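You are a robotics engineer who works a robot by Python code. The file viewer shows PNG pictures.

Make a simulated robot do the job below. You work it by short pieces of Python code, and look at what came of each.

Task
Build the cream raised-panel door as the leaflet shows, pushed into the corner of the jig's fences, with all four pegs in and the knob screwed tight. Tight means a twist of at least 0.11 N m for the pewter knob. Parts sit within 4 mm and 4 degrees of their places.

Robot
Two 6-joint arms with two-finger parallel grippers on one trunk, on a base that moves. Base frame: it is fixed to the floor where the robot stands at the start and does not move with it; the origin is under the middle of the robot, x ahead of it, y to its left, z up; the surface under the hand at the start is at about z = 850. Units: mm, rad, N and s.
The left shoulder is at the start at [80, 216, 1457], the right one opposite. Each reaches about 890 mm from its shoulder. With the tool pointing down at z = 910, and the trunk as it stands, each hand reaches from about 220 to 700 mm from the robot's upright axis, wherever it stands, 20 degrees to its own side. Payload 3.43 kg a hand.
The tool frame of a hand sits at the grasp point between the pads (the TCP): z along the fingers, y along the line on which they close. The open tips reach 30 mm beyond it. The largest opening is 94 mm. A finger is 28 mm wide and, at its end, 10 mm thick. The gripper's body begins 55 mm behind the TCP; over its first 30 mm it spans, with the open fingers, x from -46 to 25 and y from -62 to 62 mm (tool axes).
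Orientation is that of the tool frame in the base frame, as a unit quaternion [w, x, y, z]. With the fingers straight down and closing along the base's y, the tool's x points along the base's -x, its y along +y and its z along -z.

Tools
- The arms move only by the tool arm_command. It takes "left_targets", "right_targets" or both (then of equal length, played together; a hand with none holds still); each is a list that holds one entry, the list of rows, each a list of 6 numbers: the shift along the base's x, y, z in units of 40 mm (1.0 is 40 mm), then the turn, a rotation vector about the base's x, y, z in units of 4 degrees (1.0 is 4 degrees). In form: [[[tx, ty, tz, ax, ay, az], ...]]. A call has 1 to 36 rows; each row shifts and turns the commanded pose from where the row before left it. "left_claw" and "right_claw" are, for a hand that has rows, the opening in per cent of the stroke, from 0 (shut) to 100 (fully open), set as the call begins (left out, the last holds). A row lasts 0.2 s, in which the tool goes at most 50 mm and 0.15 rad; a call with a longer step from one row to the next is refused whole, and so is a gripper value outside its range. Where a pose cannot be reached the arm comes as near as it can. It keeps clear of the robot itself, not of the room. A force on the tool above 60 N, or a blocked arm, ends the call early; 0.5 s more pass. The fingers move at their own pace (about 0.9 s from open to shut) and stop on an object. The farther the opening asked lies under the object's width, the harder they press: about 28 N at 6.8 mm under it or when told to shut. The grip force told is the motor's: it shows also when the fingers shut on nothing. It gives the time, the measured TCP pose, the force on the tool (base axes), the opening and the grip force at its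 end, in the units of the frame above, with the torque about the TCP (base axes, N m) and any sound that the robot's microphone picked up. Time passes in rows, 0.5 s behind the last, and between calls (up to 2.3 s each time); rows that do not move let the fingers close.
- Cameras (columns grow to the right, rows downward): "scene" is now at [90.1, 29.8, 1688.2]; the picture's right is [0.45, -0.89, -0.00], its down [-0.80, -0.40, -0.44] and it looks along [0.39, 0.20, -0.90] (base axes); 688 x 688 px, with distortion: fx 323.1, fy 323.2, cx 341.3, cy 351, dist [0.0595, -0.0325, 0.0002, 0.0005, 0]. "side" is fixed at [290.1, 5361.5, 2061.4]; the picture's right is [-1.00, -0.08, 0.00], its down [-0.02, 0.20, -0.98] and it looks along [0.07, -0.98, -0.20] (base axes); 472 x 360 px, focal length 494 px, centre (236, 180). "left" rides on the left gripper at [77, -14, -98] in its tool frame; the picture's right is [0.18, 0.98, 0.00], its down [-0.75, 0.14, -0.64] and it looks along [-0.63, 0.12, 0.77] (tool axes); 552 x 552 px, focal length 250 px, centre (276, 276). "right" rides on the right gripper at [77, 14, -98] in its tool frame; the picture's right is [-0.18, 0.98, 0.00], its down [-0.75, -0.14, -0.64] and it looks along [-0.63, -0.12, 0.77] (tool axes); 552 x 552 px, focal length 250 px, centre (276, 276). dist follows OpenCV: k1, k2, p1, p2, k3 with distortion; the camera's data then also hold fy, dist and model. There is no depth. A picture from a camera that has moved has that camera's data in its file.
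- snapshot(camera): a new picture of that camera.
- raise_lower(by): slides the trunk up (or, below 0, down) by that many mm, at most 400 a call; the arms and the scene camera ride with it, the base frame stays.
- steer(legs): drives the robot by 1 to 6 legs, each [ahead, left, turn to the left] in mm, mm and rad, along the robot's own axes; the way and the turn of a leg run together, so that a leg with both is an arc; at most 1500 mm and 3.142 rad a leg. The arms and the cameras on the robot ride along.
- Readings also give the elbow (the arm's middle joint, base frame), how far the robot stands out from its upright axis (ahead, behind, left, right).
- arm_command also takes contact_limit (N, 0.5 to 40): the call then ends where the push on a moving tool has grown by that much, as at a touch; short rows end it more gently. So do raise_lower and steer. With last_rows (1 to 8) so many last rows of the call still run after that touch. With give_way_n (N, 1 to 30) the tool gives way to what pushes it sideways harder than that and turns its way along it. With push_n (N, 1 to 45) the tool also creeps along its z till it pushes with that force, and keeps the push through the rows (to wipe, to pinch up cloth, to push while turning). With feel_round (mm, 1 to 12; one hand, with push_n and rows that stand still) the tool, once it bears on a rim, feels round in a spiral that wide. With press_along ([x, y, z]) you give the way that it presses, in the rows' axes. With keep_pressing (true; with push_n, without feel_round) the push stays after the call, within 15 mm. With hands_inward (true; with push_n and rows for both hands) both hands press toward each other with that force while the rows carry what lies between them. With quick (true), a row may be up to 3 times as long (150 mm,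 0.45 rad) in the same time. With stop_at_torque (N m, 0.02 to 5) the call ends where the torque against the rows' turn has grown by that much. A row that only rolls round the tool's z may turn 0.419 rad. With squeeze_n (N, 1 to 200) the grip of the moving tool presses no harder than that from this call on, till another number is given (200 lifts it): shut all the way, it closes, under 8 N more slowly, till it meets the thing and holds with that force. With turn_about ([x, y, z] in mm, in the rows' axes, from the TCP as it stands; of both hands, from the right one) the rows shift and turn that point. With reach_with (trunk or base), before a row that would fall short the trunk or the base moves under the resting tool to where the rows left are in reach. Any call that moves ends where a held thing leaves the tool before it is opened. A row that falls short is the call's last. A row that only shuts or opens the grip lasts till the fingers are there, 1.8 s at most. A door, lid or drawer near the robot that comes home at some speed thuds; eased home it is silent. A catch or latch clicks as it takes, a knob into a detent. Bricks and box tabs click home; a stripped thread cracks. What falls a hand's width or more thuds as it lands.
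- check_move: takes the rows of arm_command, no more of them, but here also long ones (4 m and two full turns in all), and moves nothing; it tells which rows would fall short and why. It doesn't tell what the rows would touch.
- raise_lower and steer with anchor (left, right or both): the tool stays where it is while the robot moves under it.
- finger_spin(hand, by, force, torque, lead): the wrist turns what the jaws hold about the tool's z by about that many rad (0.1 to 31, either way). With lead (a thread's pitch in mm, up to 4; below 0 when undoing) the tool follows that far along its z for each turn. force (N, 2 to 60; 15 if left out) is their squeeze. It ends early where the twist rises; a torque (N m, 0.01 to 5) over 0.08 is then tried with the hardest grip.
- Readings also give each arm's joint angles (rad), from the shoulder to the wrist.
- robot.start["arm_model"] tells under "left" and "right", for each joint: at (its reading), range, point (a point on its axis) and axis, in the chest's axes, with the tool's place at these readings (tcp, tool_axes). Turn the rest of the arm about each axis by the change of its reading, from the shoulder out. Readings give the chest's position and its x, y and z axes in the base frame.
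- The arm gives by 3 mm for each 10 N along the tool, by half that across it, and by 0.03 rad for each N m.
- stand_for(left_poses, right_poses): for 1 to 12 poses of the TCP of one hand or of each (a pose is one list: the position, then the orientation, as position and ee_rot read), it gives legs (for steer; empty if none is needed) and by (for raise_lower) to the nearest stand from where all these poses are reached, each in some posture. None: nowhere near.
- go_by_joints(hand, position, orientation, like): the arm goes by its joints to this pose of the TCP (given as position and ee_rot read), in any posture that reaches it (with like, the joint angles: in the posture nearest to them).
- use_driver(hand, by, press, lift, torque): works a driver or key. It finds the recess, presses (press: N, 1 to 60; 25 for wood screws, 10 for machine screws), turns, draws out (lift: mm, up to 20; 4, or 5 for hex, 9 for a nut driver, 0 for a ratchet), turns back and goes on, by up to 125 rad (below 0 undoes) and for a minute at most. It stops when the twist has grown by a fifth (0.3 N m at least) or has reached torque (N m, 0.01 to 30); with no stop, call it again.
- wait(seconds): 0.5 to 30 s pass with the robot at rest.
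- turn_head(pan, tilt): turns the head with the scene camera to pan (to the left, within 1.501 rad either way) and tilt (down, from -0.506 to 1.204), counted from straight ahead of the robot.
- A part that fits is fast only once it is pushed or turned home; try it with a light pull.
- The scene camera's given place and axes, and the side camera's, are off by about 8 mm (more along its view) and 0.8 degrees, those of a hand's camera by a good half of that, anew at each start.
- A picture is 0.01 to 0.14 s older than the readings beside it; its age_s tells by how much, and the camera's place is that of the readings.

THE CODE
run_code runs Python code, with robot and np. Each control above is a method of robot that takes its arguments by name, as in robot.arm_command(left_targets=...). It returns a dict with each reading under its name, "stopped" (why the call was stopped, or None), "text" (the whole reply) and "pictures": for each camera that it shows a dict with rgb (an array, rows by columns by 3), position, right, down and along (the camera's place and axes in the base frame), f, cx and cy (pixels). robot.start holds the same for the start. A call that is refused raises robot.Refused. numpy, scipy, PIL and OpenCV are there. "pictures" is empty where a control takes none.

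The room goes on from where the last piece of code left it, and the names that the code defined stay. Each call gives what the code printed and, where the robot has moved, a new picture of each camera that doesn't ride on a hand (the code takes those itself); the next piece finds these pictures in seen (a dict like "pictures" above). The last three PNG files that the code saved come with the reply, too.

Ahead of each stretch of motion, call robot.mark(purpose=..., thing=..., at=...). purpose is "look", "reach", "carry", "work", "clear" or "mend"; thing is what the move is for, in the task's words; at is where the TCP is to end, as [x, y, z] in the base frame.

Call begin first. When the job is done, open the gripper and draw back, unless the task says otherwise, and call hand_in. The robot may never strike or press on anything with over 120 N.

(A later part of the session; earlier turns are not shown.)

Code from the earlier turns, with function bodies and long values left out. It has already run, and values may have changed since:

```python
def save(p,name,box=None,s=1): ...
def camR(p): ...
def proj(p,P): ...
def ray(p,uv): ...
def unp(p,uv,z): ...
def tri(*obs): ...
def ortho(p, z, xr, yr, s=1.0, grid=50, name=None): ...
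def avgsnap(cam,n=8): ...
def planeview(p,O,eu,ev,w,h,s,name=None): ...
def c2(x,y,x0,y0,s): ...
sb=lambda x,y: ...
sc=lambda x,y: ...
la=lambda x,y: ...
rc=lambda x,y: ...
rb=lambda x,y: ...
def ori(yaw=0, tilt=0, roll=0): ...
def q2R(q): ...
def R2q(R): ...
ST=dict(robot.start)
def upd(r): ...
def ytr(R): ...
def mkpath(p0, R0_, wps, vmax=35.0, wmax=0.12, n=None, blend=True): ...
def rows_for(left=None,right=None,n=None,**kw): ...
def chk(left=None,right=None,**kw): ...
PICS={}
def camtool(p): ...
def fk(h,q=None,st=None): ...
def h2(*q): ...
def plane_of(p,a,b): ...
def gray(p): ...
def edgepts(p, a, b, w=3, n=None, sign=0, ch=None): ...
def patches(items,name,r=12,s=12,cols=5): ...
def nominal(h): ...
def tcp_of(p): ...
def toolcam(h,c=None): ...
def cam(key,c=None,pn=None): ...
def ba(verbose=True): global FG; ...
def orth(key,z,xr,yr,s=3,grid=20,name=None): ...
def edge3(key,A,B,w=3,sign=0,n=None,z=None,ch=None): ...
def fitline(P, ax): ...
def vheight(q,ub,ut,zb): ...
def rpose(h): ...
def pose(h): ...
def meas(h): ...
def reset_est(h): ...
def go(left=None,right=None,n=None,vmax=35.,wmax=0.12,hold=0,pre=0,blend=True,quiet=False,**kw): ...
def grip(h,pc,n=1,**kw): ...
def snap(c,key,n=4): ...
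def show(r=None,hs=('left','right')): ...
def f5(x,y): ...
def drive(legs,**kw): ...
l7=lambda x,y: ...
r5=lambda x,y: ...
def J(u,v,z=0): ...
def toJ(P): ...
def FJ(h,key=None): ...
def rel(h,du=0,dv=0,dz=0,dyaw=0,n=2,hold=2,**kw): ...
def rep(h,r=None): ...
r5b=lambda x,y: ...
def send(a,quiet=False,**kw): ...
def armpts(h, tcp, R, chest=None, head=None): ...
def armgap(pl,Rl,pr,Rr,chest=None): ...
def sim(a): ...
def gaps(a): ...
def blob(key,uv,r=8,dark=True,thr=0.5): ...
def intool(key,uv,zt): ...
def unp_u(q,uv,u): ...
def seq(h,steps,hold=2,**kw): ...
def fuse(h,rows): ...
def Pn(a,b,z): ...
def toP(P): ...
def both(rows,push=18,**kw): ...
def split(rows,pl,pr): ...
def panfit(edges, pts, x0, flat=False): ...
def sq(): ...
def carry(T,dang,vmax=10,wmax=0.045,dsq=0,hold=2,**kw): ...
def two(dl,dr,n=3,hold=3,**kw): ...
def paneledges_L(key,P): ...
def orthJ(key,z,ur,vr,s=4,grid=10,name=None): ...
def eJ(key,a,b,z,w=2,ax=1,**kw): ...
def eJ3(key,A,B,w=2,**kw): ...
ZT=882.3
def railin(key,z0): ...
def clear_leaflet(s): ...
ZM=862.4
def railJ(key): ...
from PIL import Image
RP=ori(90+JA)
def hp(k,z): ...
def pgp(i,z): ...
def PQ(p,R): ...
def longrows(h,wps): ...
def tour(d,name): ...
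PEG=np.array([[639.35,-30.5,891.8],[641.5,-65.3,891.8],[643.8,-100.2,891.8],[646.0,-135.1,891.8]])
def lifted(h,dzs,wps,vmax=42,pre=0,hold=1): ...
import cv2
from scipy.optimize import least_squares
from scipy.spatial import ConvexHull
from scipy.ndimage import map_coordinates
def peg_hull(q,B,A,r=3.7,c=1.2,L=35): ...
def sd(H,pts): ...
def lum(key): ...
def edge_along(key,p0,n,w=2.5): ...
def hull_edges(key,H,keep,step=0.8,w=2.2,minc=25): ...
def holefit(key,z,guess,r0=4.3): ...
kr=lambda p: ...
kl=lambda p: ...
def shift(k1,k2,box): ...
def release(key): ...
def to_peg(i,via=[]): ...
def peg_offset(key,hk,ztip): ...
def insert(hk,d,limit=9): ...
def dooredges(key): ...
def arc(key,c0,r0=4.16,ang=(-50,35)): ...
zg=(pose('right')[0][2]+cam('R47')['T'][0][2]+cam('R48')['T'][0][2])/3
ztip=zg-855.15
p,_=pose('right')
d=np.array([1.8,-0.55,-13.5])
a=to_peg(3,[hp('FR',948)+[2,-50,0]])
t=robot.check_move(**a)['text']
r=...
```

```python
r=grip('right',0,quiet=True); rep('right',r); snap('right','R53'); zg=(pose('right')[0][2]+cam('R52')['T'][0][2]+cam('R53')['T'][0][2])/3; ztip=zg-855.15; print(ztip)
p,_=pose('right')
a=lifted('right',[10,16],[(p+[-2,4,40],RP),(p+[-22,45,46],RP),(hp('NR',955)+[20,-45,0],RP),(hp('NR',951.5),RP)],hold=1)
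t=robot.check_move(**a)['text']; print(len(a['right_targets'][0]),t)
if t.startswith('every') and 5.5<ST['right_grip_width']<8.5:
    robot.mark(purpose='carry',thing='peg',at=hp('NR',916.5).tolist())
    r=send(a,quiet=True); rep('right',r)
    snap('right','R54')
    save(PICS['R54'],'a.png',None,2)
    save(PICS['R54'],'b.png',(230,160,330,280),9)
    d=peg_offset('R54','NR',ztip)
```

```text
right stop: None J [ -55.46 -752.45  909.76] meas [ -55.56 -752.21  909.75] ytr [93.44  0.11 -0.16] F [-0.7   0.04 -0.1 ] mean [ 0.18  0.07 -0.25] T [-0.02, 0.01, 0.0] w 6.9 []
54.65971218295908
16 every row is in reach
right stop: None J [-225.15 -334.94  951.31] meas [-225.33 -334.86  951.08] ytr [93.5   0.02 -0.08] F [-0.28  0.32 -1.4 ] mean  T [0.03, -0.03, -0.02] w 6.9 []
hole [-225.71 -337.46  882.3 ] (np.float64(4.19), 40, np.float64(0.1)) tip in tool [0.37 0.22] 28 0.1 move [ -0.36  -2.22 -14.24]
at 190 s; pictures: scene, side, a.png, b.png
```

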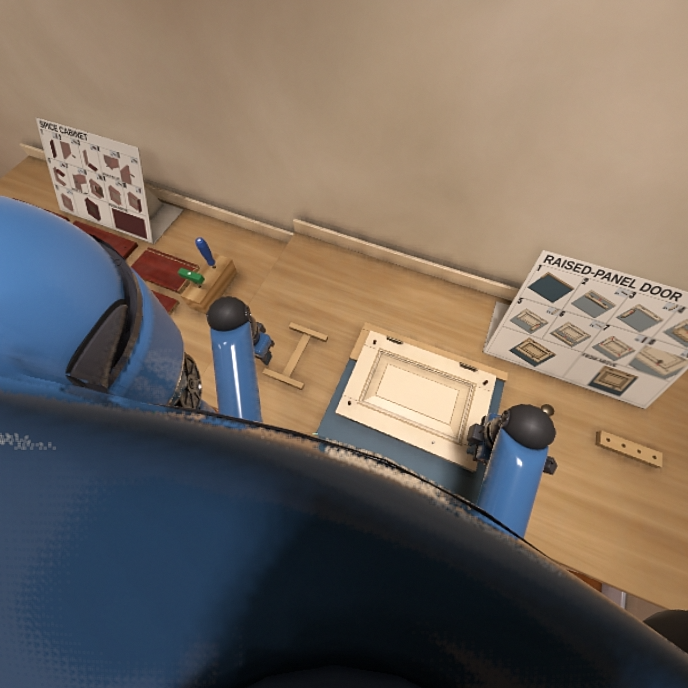

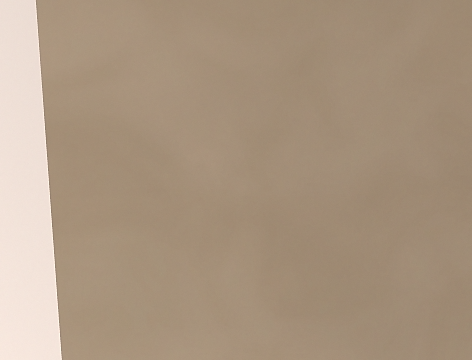

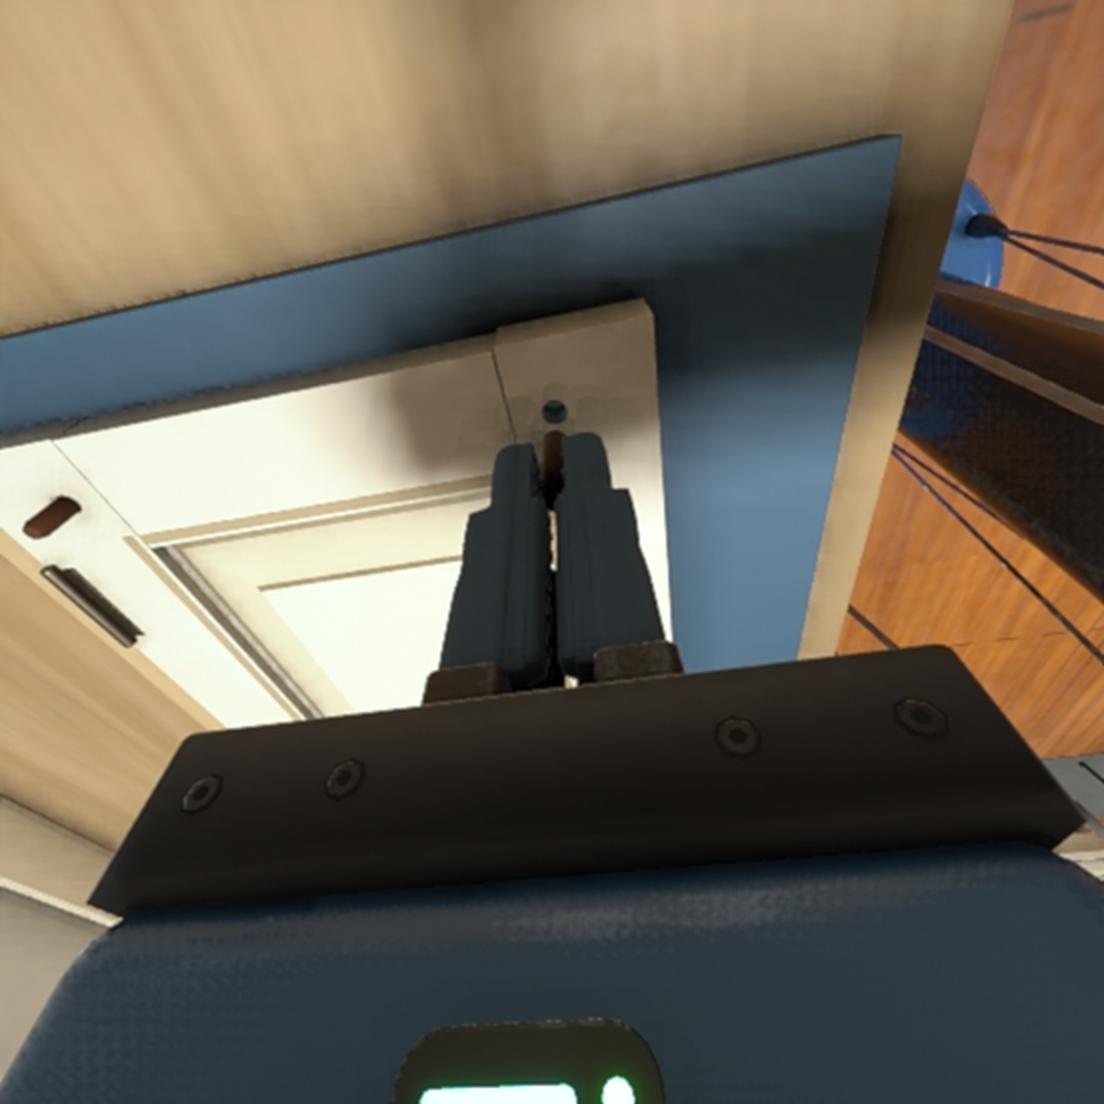

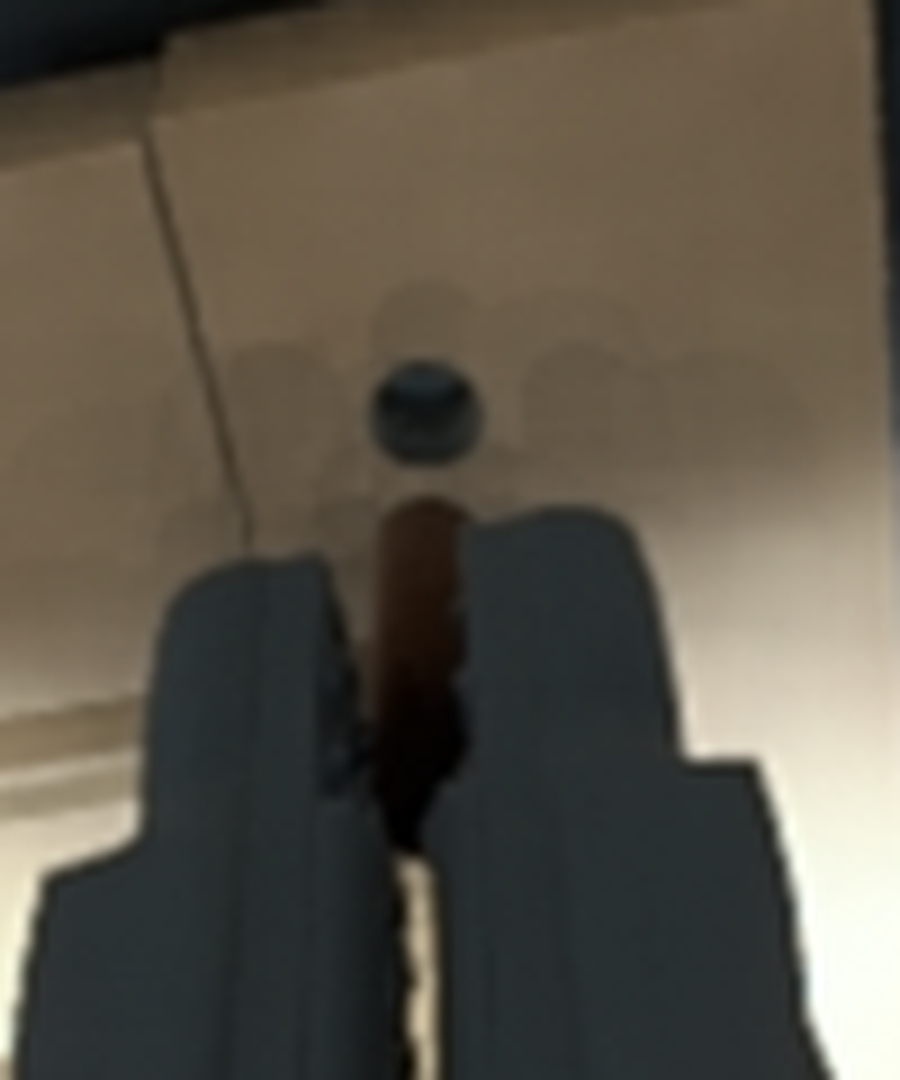

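```python
for k in ['R54']:
    print('stile end top',eJ3(k,(-214,-362.3,ZT),(-257,-362.3,ZT),w=2))
    print('stile end bot',eJ3(k,(-214,-362.3,ZM),(-257,-362.3,ZM),w=2))
    print('rail top',eJ3(k,(-150,-361,ZT),(-207,-361,ZT),w=2))
    print('rail bot',eJ3(k,(-150,-361,ZM),(-207,-361,ZM),w=2))
    print('rail top far',eJ3(k,(-55,-360.5,ZT),(-120,-360.5,ZT),w=2))
    print('hinge stile end',eJ3(k,(-33,-360.5,ZT),(-48,-360.5,ZT),w=1.5))
    print('near edge',eJ3(k,(-260.5,-355,ZT),(-260.5,-250,ZT),w=2))
orthJ('R54',ZT,(-280,-20),(-390,-290),s=5,grid=10,name='o1.png')
orthJ('R46',ZT,(-280,10),(-70,30),s=4.5,grid=10,name='o2.png')
```

```text
stile end top {'at': np.float64(-235.7), 'val': np.float64(-362.63), 'deg': np.float64(0.39), 'rms': np.float64(0.1)}
stile end bot {'at': np.float64(-235.7), 'val': np.float64(-362.57), 'deg': np.float64(0.17), 'rms': np.float64(0.01)}
rail top {'at': np.float64(-178.9), 'val': np.float64(-361.08), 'deg': np.float64(0.43), 'rms': np.float64(0.06)}
rail bot {'at': np.float64(-178.8), 'val': np.float64(-360.78), 'deg': np.float64(0.6), 'rms': np.float64(0.14)}
rail top far {'at': np.float64(-88.1), 'val': np.float64(-360.75), 'deg': np.float64(0.13), 'rms': np.float64(0.01)}
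hinge stile end {'at': np.float64(-41.0), 'val': np.float64(-361.1), 'deg': np.float64(0.15), 'rms': np.float64(0.01)}
near edge {'at': np.float64(-308.7), 'val': np.float64(-260.62), 'deg': np.float64(0.22), 'rms': np.float64(0.08)}
at 190 s; pictures: o1.png, o2.png
```

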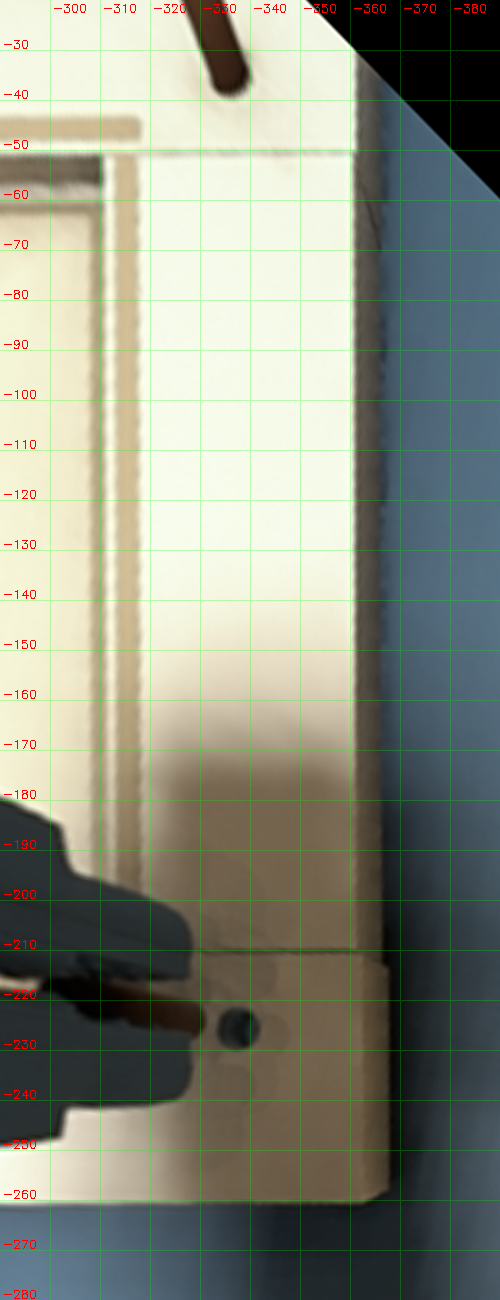

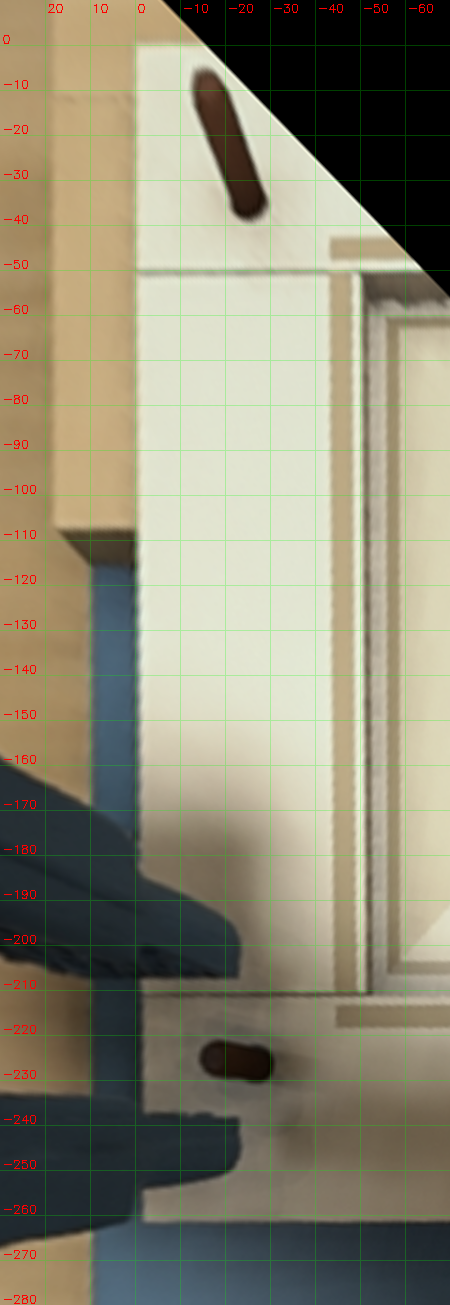

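```python
robot.mark(purpose='work',thing='peg',at=hp('NR',917).tolist())
r=seq('right',[(-0.35,-2.15,-7,2),(0,0,-11,3),(0,1.3,-2,2),(0,0,-21,5)],hold=2,contact_limit=9)
snap('right','R55'); save(np.clip(np.asarray(PICS['R55']['rgb'],float)*1.6,0,255).astype(np.uint8),'b.png',(230,160,330,280),9)
k='R55'
print('stile end bot',eJ3(k,(-214,-361.5,ZM),(-257,-361.5,ZM),w=3))
print('rail bot',eJ3(k,(-170,-361,ZM),(-207,-361,ZM),w=3))
```

```text
right stop: stopped in row 12 (right hand): the force on the tool changed by as much as was asked; the commanded pose now lies on the row's line, as far along as the tool got J [-225.17 -337.9   917.79] meas [-225.17 -337.9   917.79] ytr [93.46  0.12 -0.1 ] F [0.17 1.09 0.7 ] mean  T [-0.01, 0.02, 0.02] w 6.9 []
stile end bot {'at': np.float64(-235.7), 'val': np.float64(-362.85), 'deg': np.float64(0.03), 'rms': np.float64(0.02)}
rail bot {'at': np.float64(-188.8), 'val': np.float64(-361.84), 'deg': np.float64(0.84), 'rms': np.float64(0.03)}
at 193 s; pictures: scene, side, b.png
```

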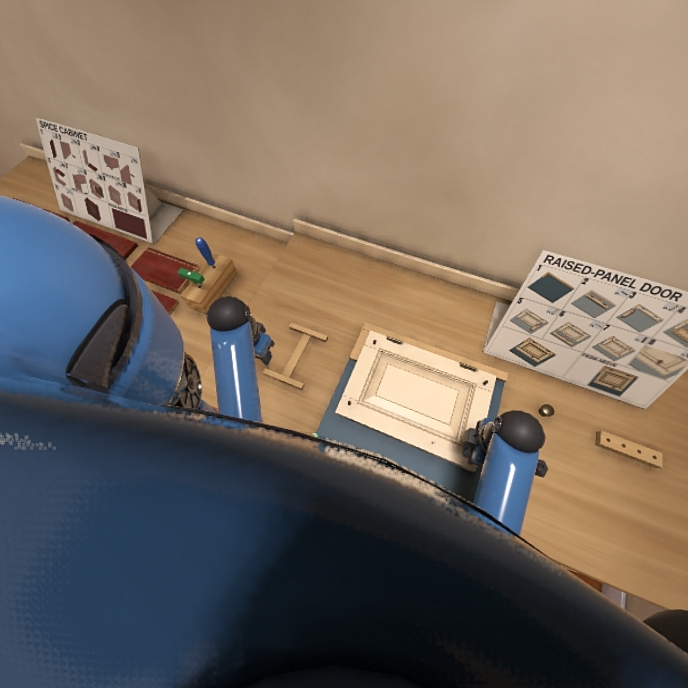

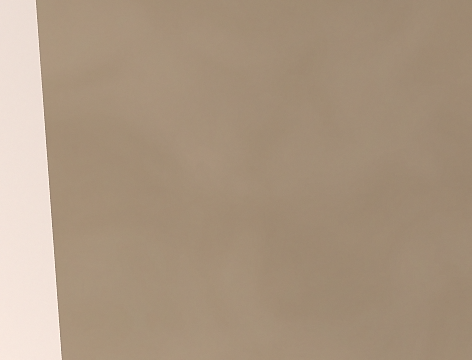

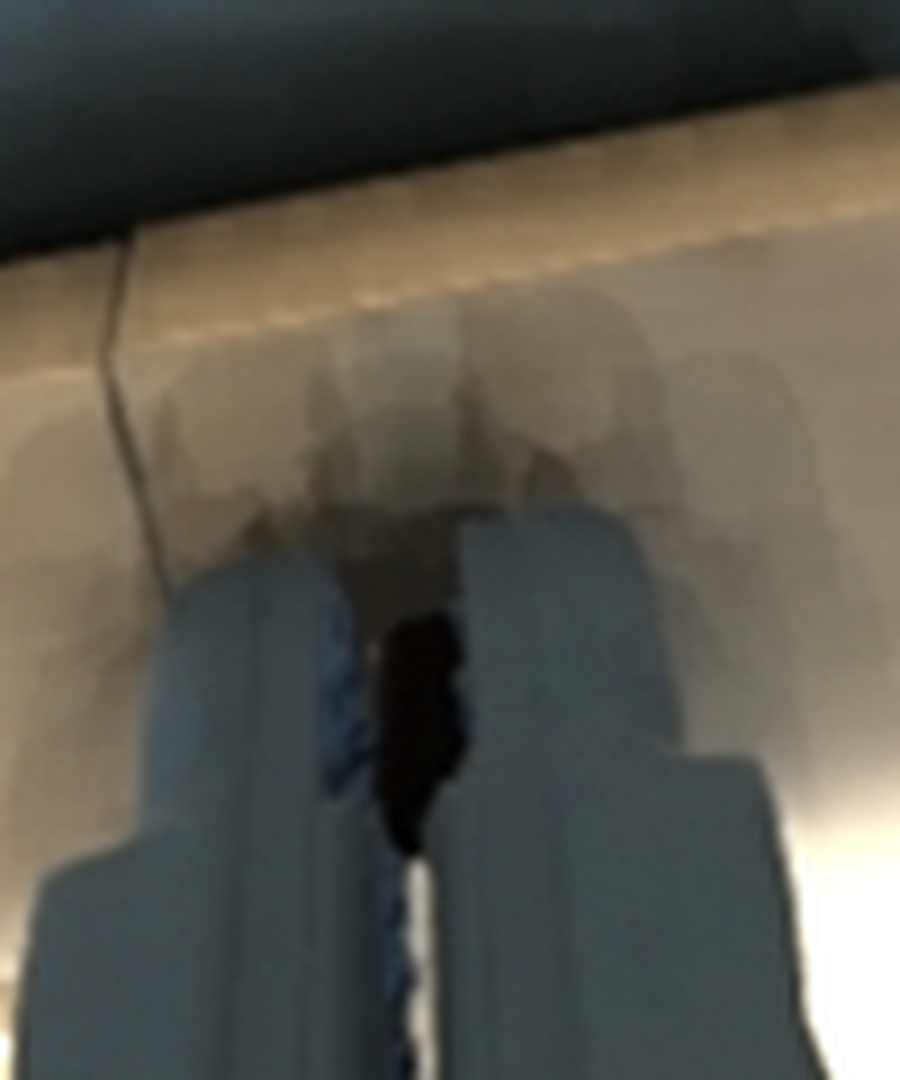

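```python
robot.mark(purpose='clear',thing='peg',at=hp('NR',944).tolist())
r=send({'right_targets':[[[0.]*6]*2+[[0,0,10/40,0,0,0],[0,0,16/40,0,0,0]]]},quiet=True,right_claw=50); rep('right',r)
snap('right','R56'); save(PICS['R56'],'a.png',None,2)
K=np.array([646.5,116.7,868]); ST0=J(-235.5,-251,ZT+5)
its=[];its2=[]
for k in PICS:
    if k[0] not in 'RL': continue
    q=cam(k)
    for P,L in((K,its),(ST0,its2)):
        if P is ST0 and not(k[0]=='R' and int(k[1:])>=34): continue
        uv=proj(q,P); d=np.linalg.norm(P-q['position'])
        if (uv>8).all() and uv[0]<548 and uv[1]<350 and d<330: L.append((k,uv)); print('knob' if P is K else 'stud',k,d.round(),uv.round())
patches(its,'b.png',r=30,s=5,cols=4); patches(its2,'c.png',r=14,s=10,cols=4)
```

```text
right stop: None J [-224.94 -337.63  943.61] meas [-224.77 -337.43  943.48] ytr [93.47  0.16 -0.09] F [0.01 0.2  0.2 ] mean  T [0.01, 0.03, -0.01] w 46.8 []
knob R5 265.0 [122. 285.]
knob R21 254.0 [340. 265.]
knob L25 183.0 [298.  20.]
stud R34 111.0 [253.  89.]
stud R35 148.0 [250.  88.]
knob R36 273.0 [287. 341.]
stud R49 290.0 [545. 267.]
stud R54 222.0 [306. 298.]
stud R55 203.0 [311. 331.]
stud R56 219.0 [308. 306.]
at 194 s; pictures: scene, side, a.png, b.png, c.png
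```

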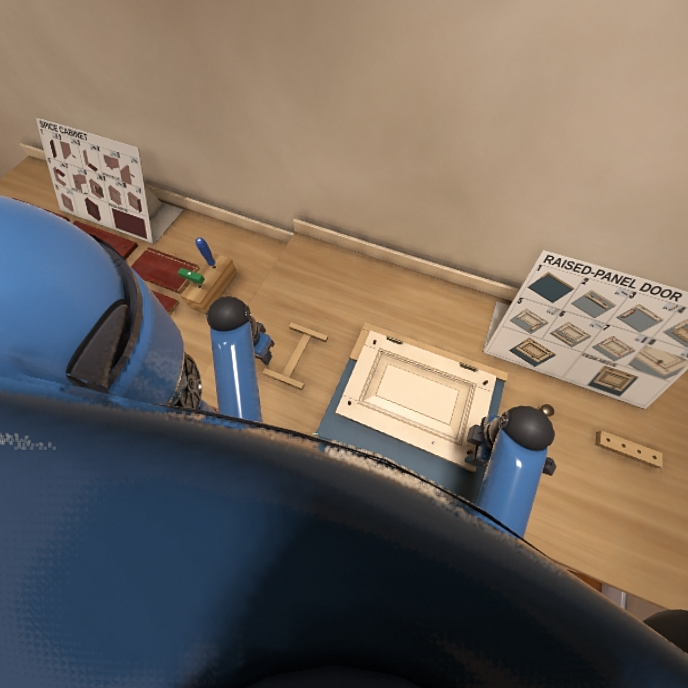

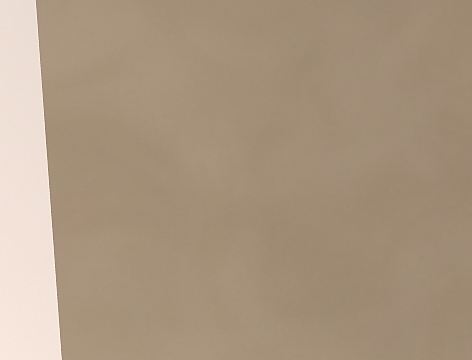

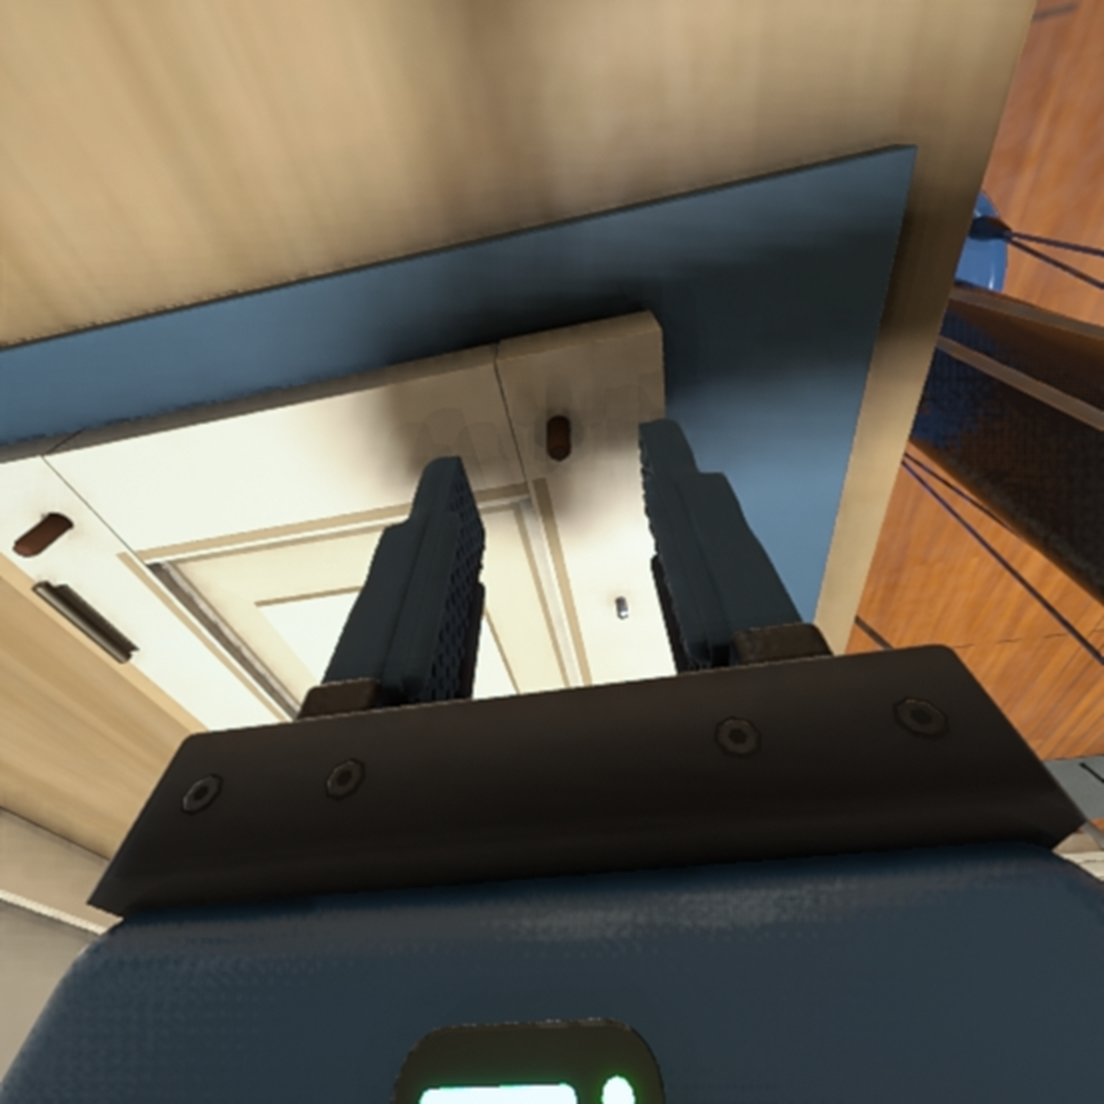

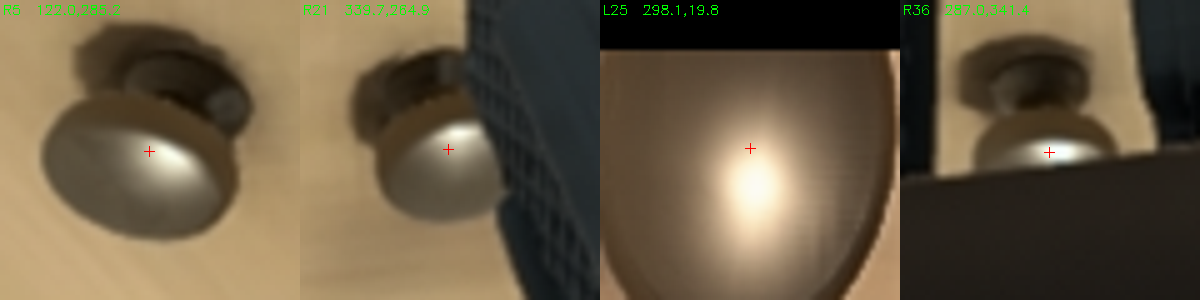

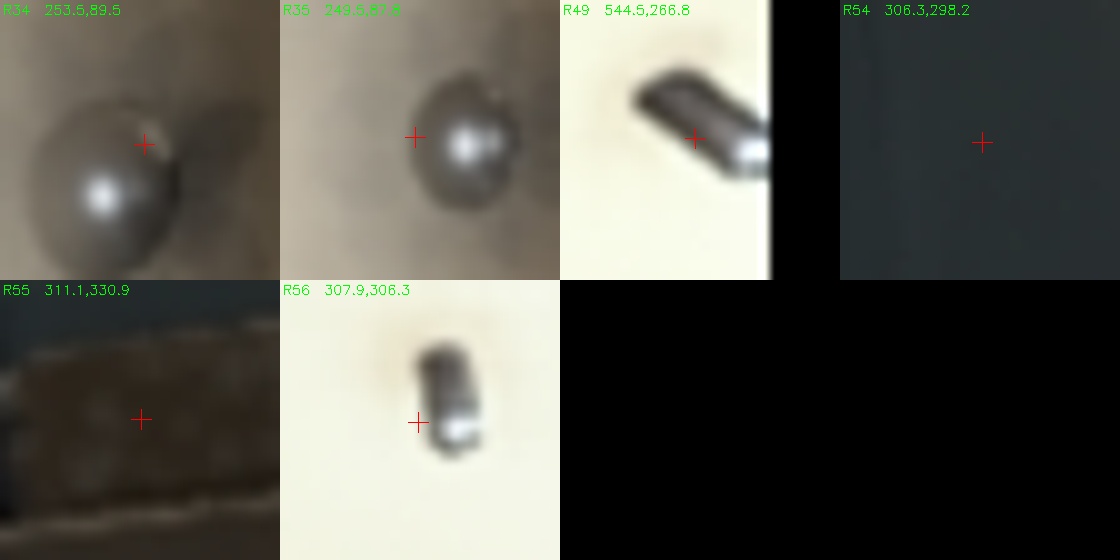

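```python
def circ(c,r,n=48):
    th=np.linspace(0,2*np.pi,n,endpoint=False); return np.array(c)+r*np.c_[np.cos(th),np.sin(th),0*th]
def stud_hull(q,x):
    u,v,r,h=x; P=[circ(J(u,v,ZT),r)]
    for a in np.radians([0,20,40,60,80]): P.append(circ(J(u,v,ZT+h-r+r*np.sin(a)),r*np.cos(a)))
    return ConvexHull(proj(q,np.vstack(P)))
x=np.array([-238,-253.,2.5,10])
for it in range(5):
    E={k:hull_edges(k,stud_hull(cam(k),x),lambda p:p[0]<550,step=0.6,w=2.5,minc=40) for k in('R49','R56')}
    s=least_squares(lambda x:np.concatenate([sd(stud_hull(cam(k),x),E[k]) for k in E]),x,loss='soft_l1',f_scale=.3); x=s.x
    print(x.round(2),[len(e) for e in E.values()],np.std(s.fun).round(2))
STUD=x.copy()
for k in('R31','R34','R35'):
    q=cam(k); uvs={'R31':(249.1,94.1),'R34':(249.2,94.1),'R35':(255.2,88.2)}[k]
    zz=ZT+8+(6.5 if k=='R31' else 0); print(k,toJ(unp(q,np.array([uvs]),zz).reshape(3)))
def ell_hull(q,x):
    cx,cy,cz,a,b=x; P=[circ([cx,cy,cz+b*np.sin(t)],a*np.cos(t)) for t in np.radians(np.arange(-85,90,5))]
    return ConvexHull(proj(q,np.vstack(P)))
def overlay(key,Hs,box,s,name,gain=1):
    im=Image.fromarray(np.clip(np.asarray(PICS[key]['rgb'],float)*gain,0,255).astype(np.uint8)).crop(box); im=np.ascontiguousarray(np.array(im.resize((im.width*s,im.height*s),Image.BICUBIC)))
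    for H in Hs:
        V=(H.points[H.vertices]-box[:2])*s; cv2.polylines(im,[V.round().astype(np.int32)],True,(0,255,0),1)
    if name: Image.fromarray(im).save(name)
    return im
xk=np.array([646.5,116.7,871,15,9.])
T=[]
for k in('R5','R21','R36'):
    q=cam(k); c_=proj(q,K).astype(int); T.append(overlay(k,[ell_hull(q,xk),ConvexHull(proj(q,circ([646.5,116.7,850.3],10)))],(c_[0]-30,c_[1]-30,c_[0]+30,c_[1]+30),7,None,1.5))
Image.fromarray(np.hstack(T)).save('b.png')
overlay('R56',[stud_hull(cam('R56'),STUD)],(296,290,326,320),20,'c.png')
```

```text
[-238.13 -251.43    2.6     9.26] [29, 39] 0.4
[-238.08 -250.85    2.42    9.03] [42, 37] 0.55
[-238.09 -250.83    2.4     8.93] [43, 40] 0.52
[-238.09 -250.85    2.41    8.98] [42, 40] 0.52
[-238.09 -250.84    2.39    8.97] [43, 40] 0.52
R31 [-273.63 -248.3   896.8 ]
R34 [-233.9  -250.14  890.3 ]
R35 [-238.27 -250.46  890.3 ]
at 194 s; pictures: b.png, c.png
```

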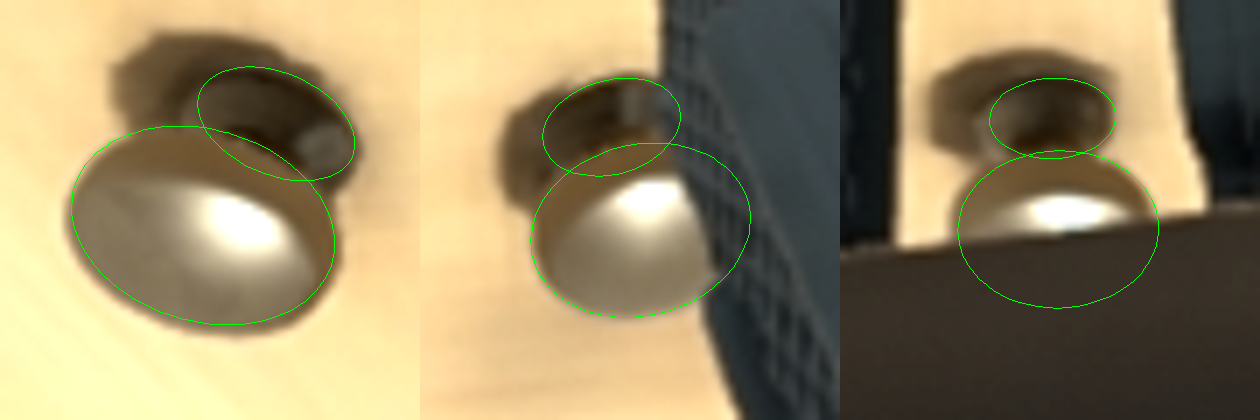

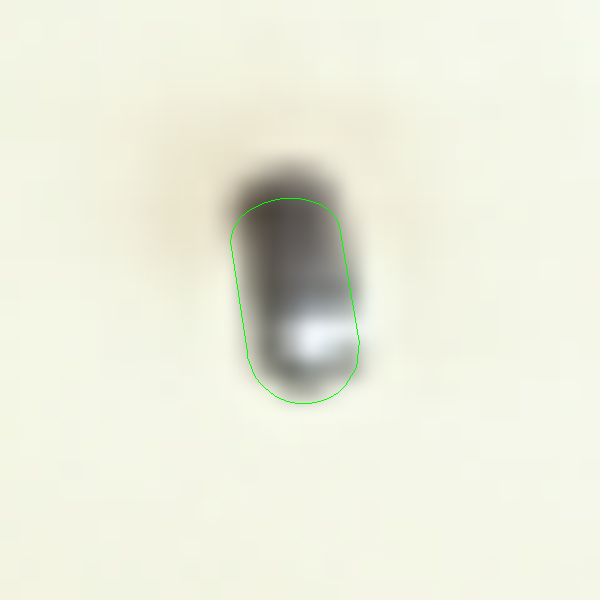

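```python
KN=np.array([646.5,116.9])
w=[(np.r_[KN+[-45,35],940],RP),(np.r_[KN,925],RP),(np.r_[KN,912],RP)]
a=rows_for(None,w,vmax=42); a['right_targets'][0]+=[[0.]*6]; t=robot.check_move(**a)['text']; print(len(a['right_targets'][0]),t)
if t.startswith('every'):
    robot.mark(purpose='reach',thing='pewter knob',at=[646.5,116.9,891])
    r=send(a,quiet=True); rep('right',r); snap('right','R57')
    q=cam('R57'); print(q['T'][0],pose('right')[0])
    overlay('R57',[ell_hull(q,xk),ConvexHull(proj(q,circ([646.5,116.7,850.3],10)))],(220,170,340,290),8,'b.png',1.5)
```

```text
9 every row is in reach
right stop: None J [ -38.82 -500.45  912.18] meas [ -38.53 -499.33  912.36] ytr [93.49 -0.19  0.33] F [-0.57 -1.07 -0.6 ] mean  T [0.02, 0.01, -0.02] w 46.8 []
[646.82 118.55 912.27] [646.71 117.98 912.18]
at 197 s; pictures: scene, side, b.png
```

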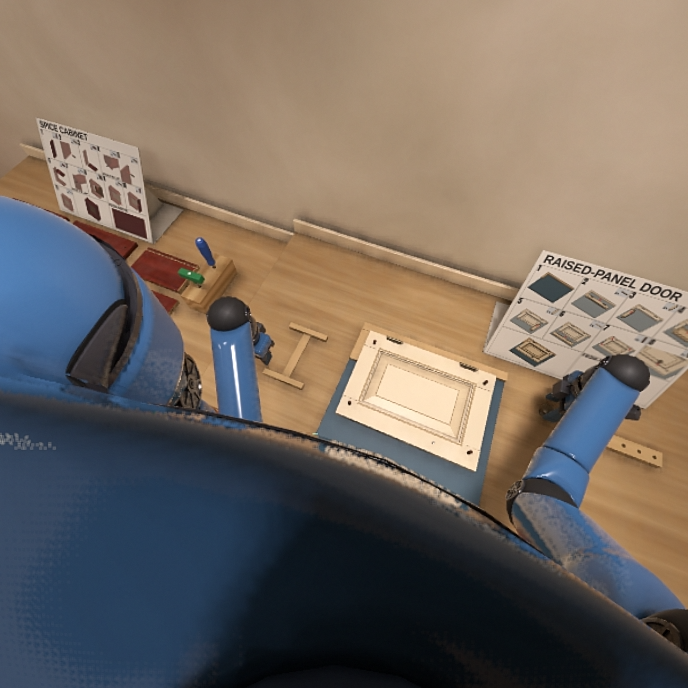

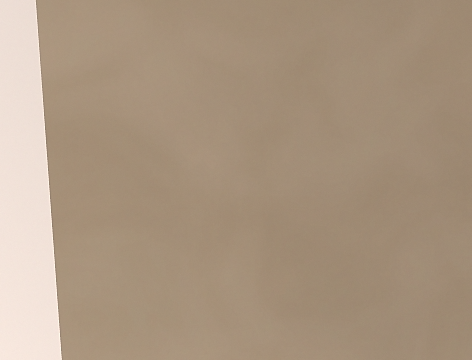

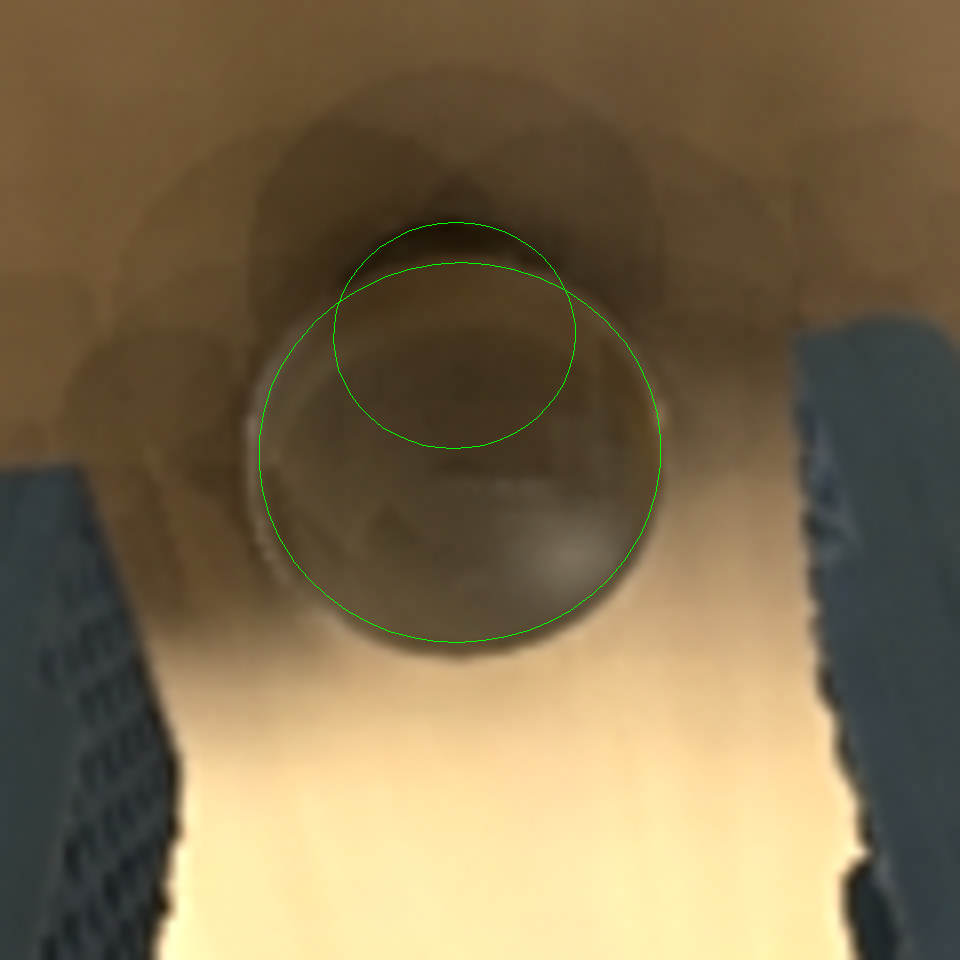

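```python
def grad_edges(key,H,keep,step=1.5,w=3.0,ming=2.0):
    V=H.points[H.vertices]; V=np.vstack([V,V[:1]]); s=np.r_[0,np.cumsum(np.linalg.norm(np.diff(V,axis=0),axis=1))]; out=[]
    I=np.asarray(PICS[key]['rgb'],float); t=np.linspace(-w,w,49)
    for x in np.arange(0,s[-1],step):
        i=np.searchsorted(s,x,'right')-1; d=(V[i+1]-V[i])/(s[i+1]-s[i]); p=V[i]+d*(x-s[i]); n=np.array([d[1],-d[0]])
        if not keep(p): continue
        g=np.stack([np.mean([map_coordinates(I[...,c],[p[1]-.5+t*n[1]+e*d[1],p[0]-.5+t*n[0]+e*d[0]],order=3) for e in(-.7,0,.7)],0) for c in range(3)])
        G=np.linalg.norm(np.gradient(g,t,axis=1),axis=0); j=G.argmax()
        if 2<j<46 and G[j]>ming: out.append(p+n*t[j])
    return np.array(out)
x=np.array([646.6,117.2,871,15.8,9.3])
keep={'R5':lambda p:True,'R21':lambda p:p[0]<342,'R36':lambda p:p[1]<338,'R57':lambda p:True}
for it in range(2):
    E={k:grad_edges(k,ell_hull(cam(k),x),keep[k],step=2.0,w=2.2) for k in keep}
    s=least_squares(lambda x:np.concatenate([sd(ell_hull(cam(k),x),E[k]) for k in E]),x,loss='soft_l1',f_scale=.3); x=s.x
    print(x.round(2),[len(e) for e in E.values()],np.std(s.fun).round(2))
xk=x.copy()
for z in (xk[2]-1,xk[2],xk[2]+1):
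    s=least_squares(lambda y:sd(ell_hull(cam('R57'),[y[0],y[1],z,y[2],xk[4]]),E['R57']),[646.6,117,15.8],loss='soft_l1',f_scale=.3); print(round(z,1),s.x.round(2),np.std(s.fun).round(2))
T=[]
for k in('R5','R21','R57'):
    q=cam(k); c_=proj(q,K).astype(int); T.append(overlay(k,[ell_hull(q,xk),ConvexHull(proj(q,circ([xk[0],xk[1],850.3],10)))],(c_[0]-35,c_[1]-35,c_[0]+35,c_[1]+35),7,None,1.8))
Image.fromarray(np.hstack(T)).save('b.png')
```

```text
[646.91 117.37 870.84  15.86   9.72] [54, 25, 15, 81] 0.54
[646.87 117.33 870.88  15.84   9.72] [54, 25, 14, 81] 0.53
869.9 [646.89 117.71  15.99] 0.5
870.9 [646.85 117.16  15.86] 0.49
871.9 [646.8  116.61  15.74] 0.49
at 197 s; pictures: b.png
```

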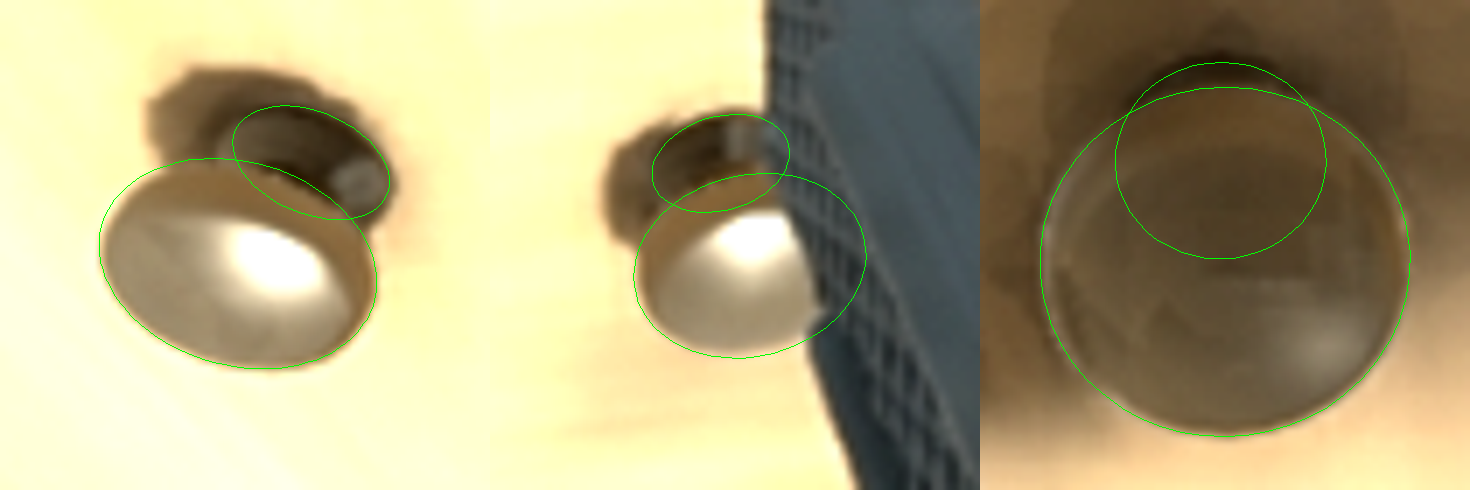

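```python
def knob_xy(key,z=870.9,x0=(646.85,117.2),keepf=lambda p:True):
    q=cam(key); y=np.array([x0[0],x0[1]])
    for it in range(2):
        e=grad_edges(key,ell_hull(q,[y[0],y[1],z,15.85,9.7]),keepf,step=2.0,w=2.2)
        s=least_squares(lambda y:sd(ell_hull(q,[y[0],y[1],z,15.85,9.7]),e),y,loss='soft_l1',f_scale=.3); y=s.x
    t,R=q['T']; print(key,'knob',y.round(2),'TCP',t,'tool',R.inv().apply(np.r_[y,z]-t),len(e),np.std(s.fun).round(2)); return y-t[:2]
snap('right','R58'); knob_xy('R57'); d=knob_xy('R58'); print(shift('R57','R58',(240,180,320,260)))
p,_=pose('right')
r=go(right=[(np.r_[p[:2]+d,891.0],RP)],vmax=10,hold=1,quiet=True); rep('right',r)
snap('right','R59'); d=knob_xy('R59')
q=cam('R59'); overlay('R59',[ell_hull(q,np.r_[q['T'][0][:2]+d,870.9,15.85,9.7])],(220,190,340,310),8,'b.png',1.8);
```

```text
R57 knob [646.85 117.14] TCP [646.82 118.55 912.27] tool [ 1.22 -0.29 41.38] 81 0.5
R58 knob [646.86 117.14] TCP [646.82 118.55 912.27] tool [ 1.21 -0.3  41.38] 81 0.5
(array([-0.,  0.], dtype=float32), 0.9998)
right stop: None J [ -38.77 -501.89  891.14] meas [ -38.66 -501.94  891.31] ytr [93.51 -0.06 -0.09] F [ 0.05 -0.8  -0.4 ] mean  T [-0.01, 0.04, -0.03] w 46.8 []
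R59 knob [647.78 117.53] TCP [646.9  116.52 891.22] tool [-0.99 -0.9  20.33] 88 0.56
at 198 s; pictures: scene, side, b.png
```

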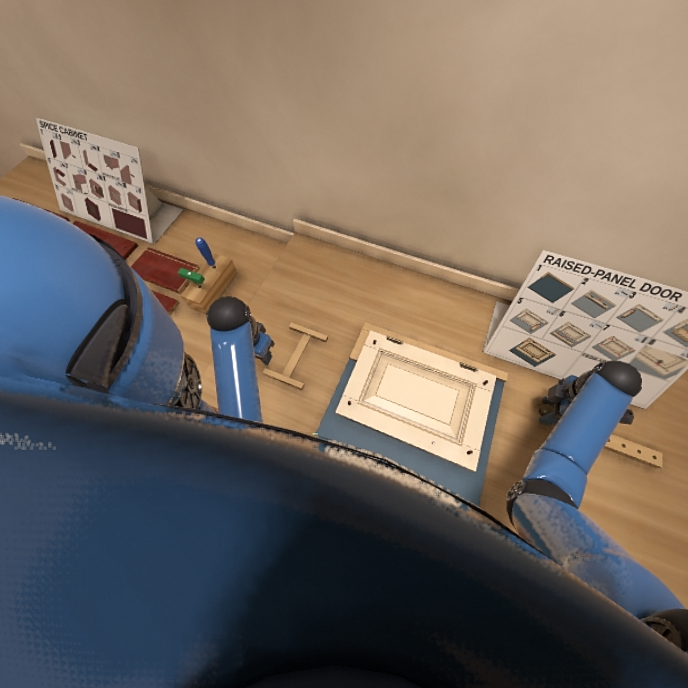

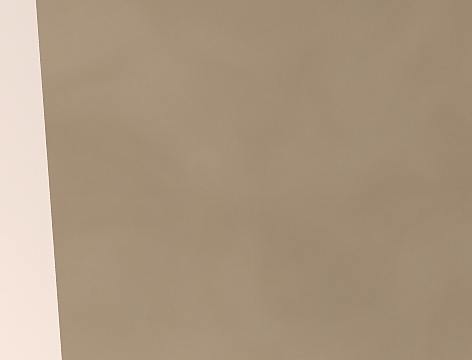

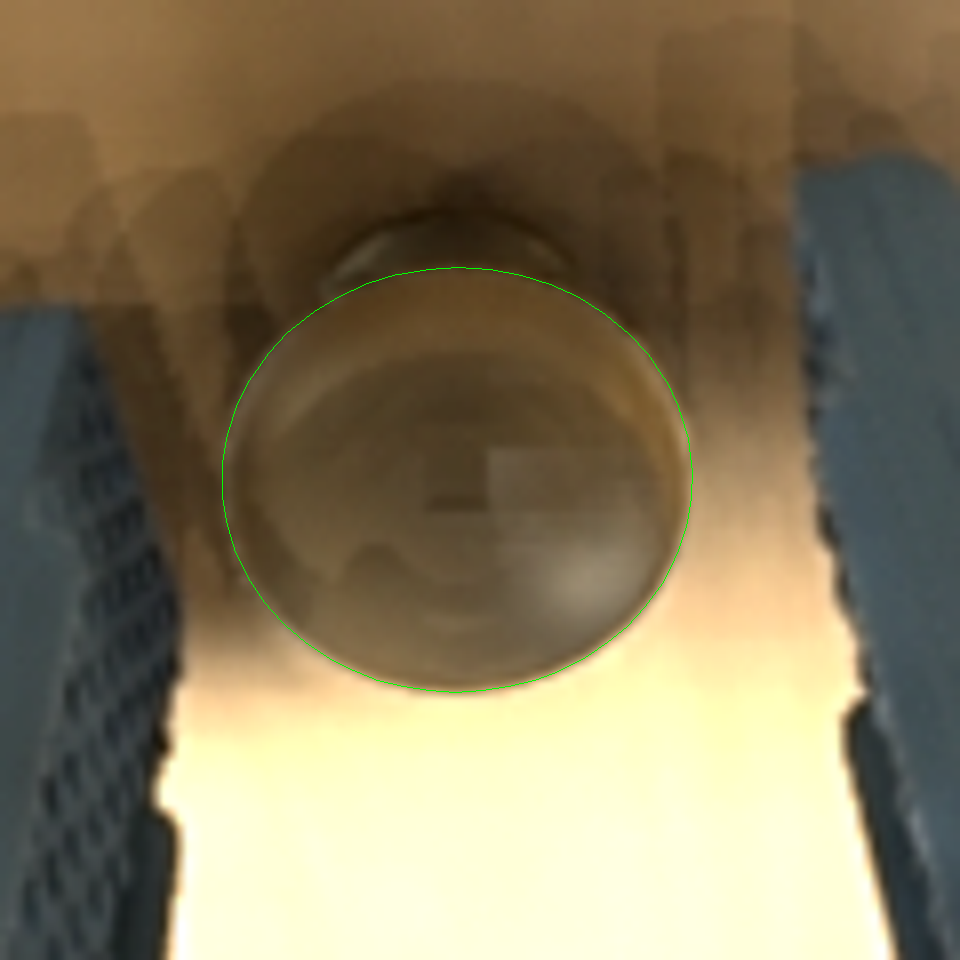

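```python
r=send({'right_targets':[[[0.8/40,0.9/40,0,0,0,0]]+[[0.]*6]*5]},quiet=True,right_claw=0,squeeze_n=30); rep('right',r); print(ST['right_finger_force'])
snap('right','R60'); d=knob_xy('R60',keepf=lambda p:abs(p[0]-278)<21)
q=cam('R60'); overlay('R60',[ell_hull(q,np.r_[q['T'][0][:2]+d,870.9,15.85,9.7]),ConvexHull(proj(q,circ(np.r_[q['T'][0][:2]+d,850.3],10.5)))],(220,190,340,310),8,'b.png',1.8);
```

```text
right stop: None J [ -38.12 -501.18  891.28] meas [ -38.36 -501.33  891.44] ytr [93.76 -0.08 -0.  ] F [-1.37  0.59 -0.1 ] mean [-0.47 -0.15  0.32] T [0.03, 0.05, 0.01] w 30.0 []
28.4
R60 knob [647.26 118.19] TCP [647.33 117.21 891.36] tool [-1.01 -0.   20.46] 46 0.34
at 199 s; pictures: scene, side, b.png
```

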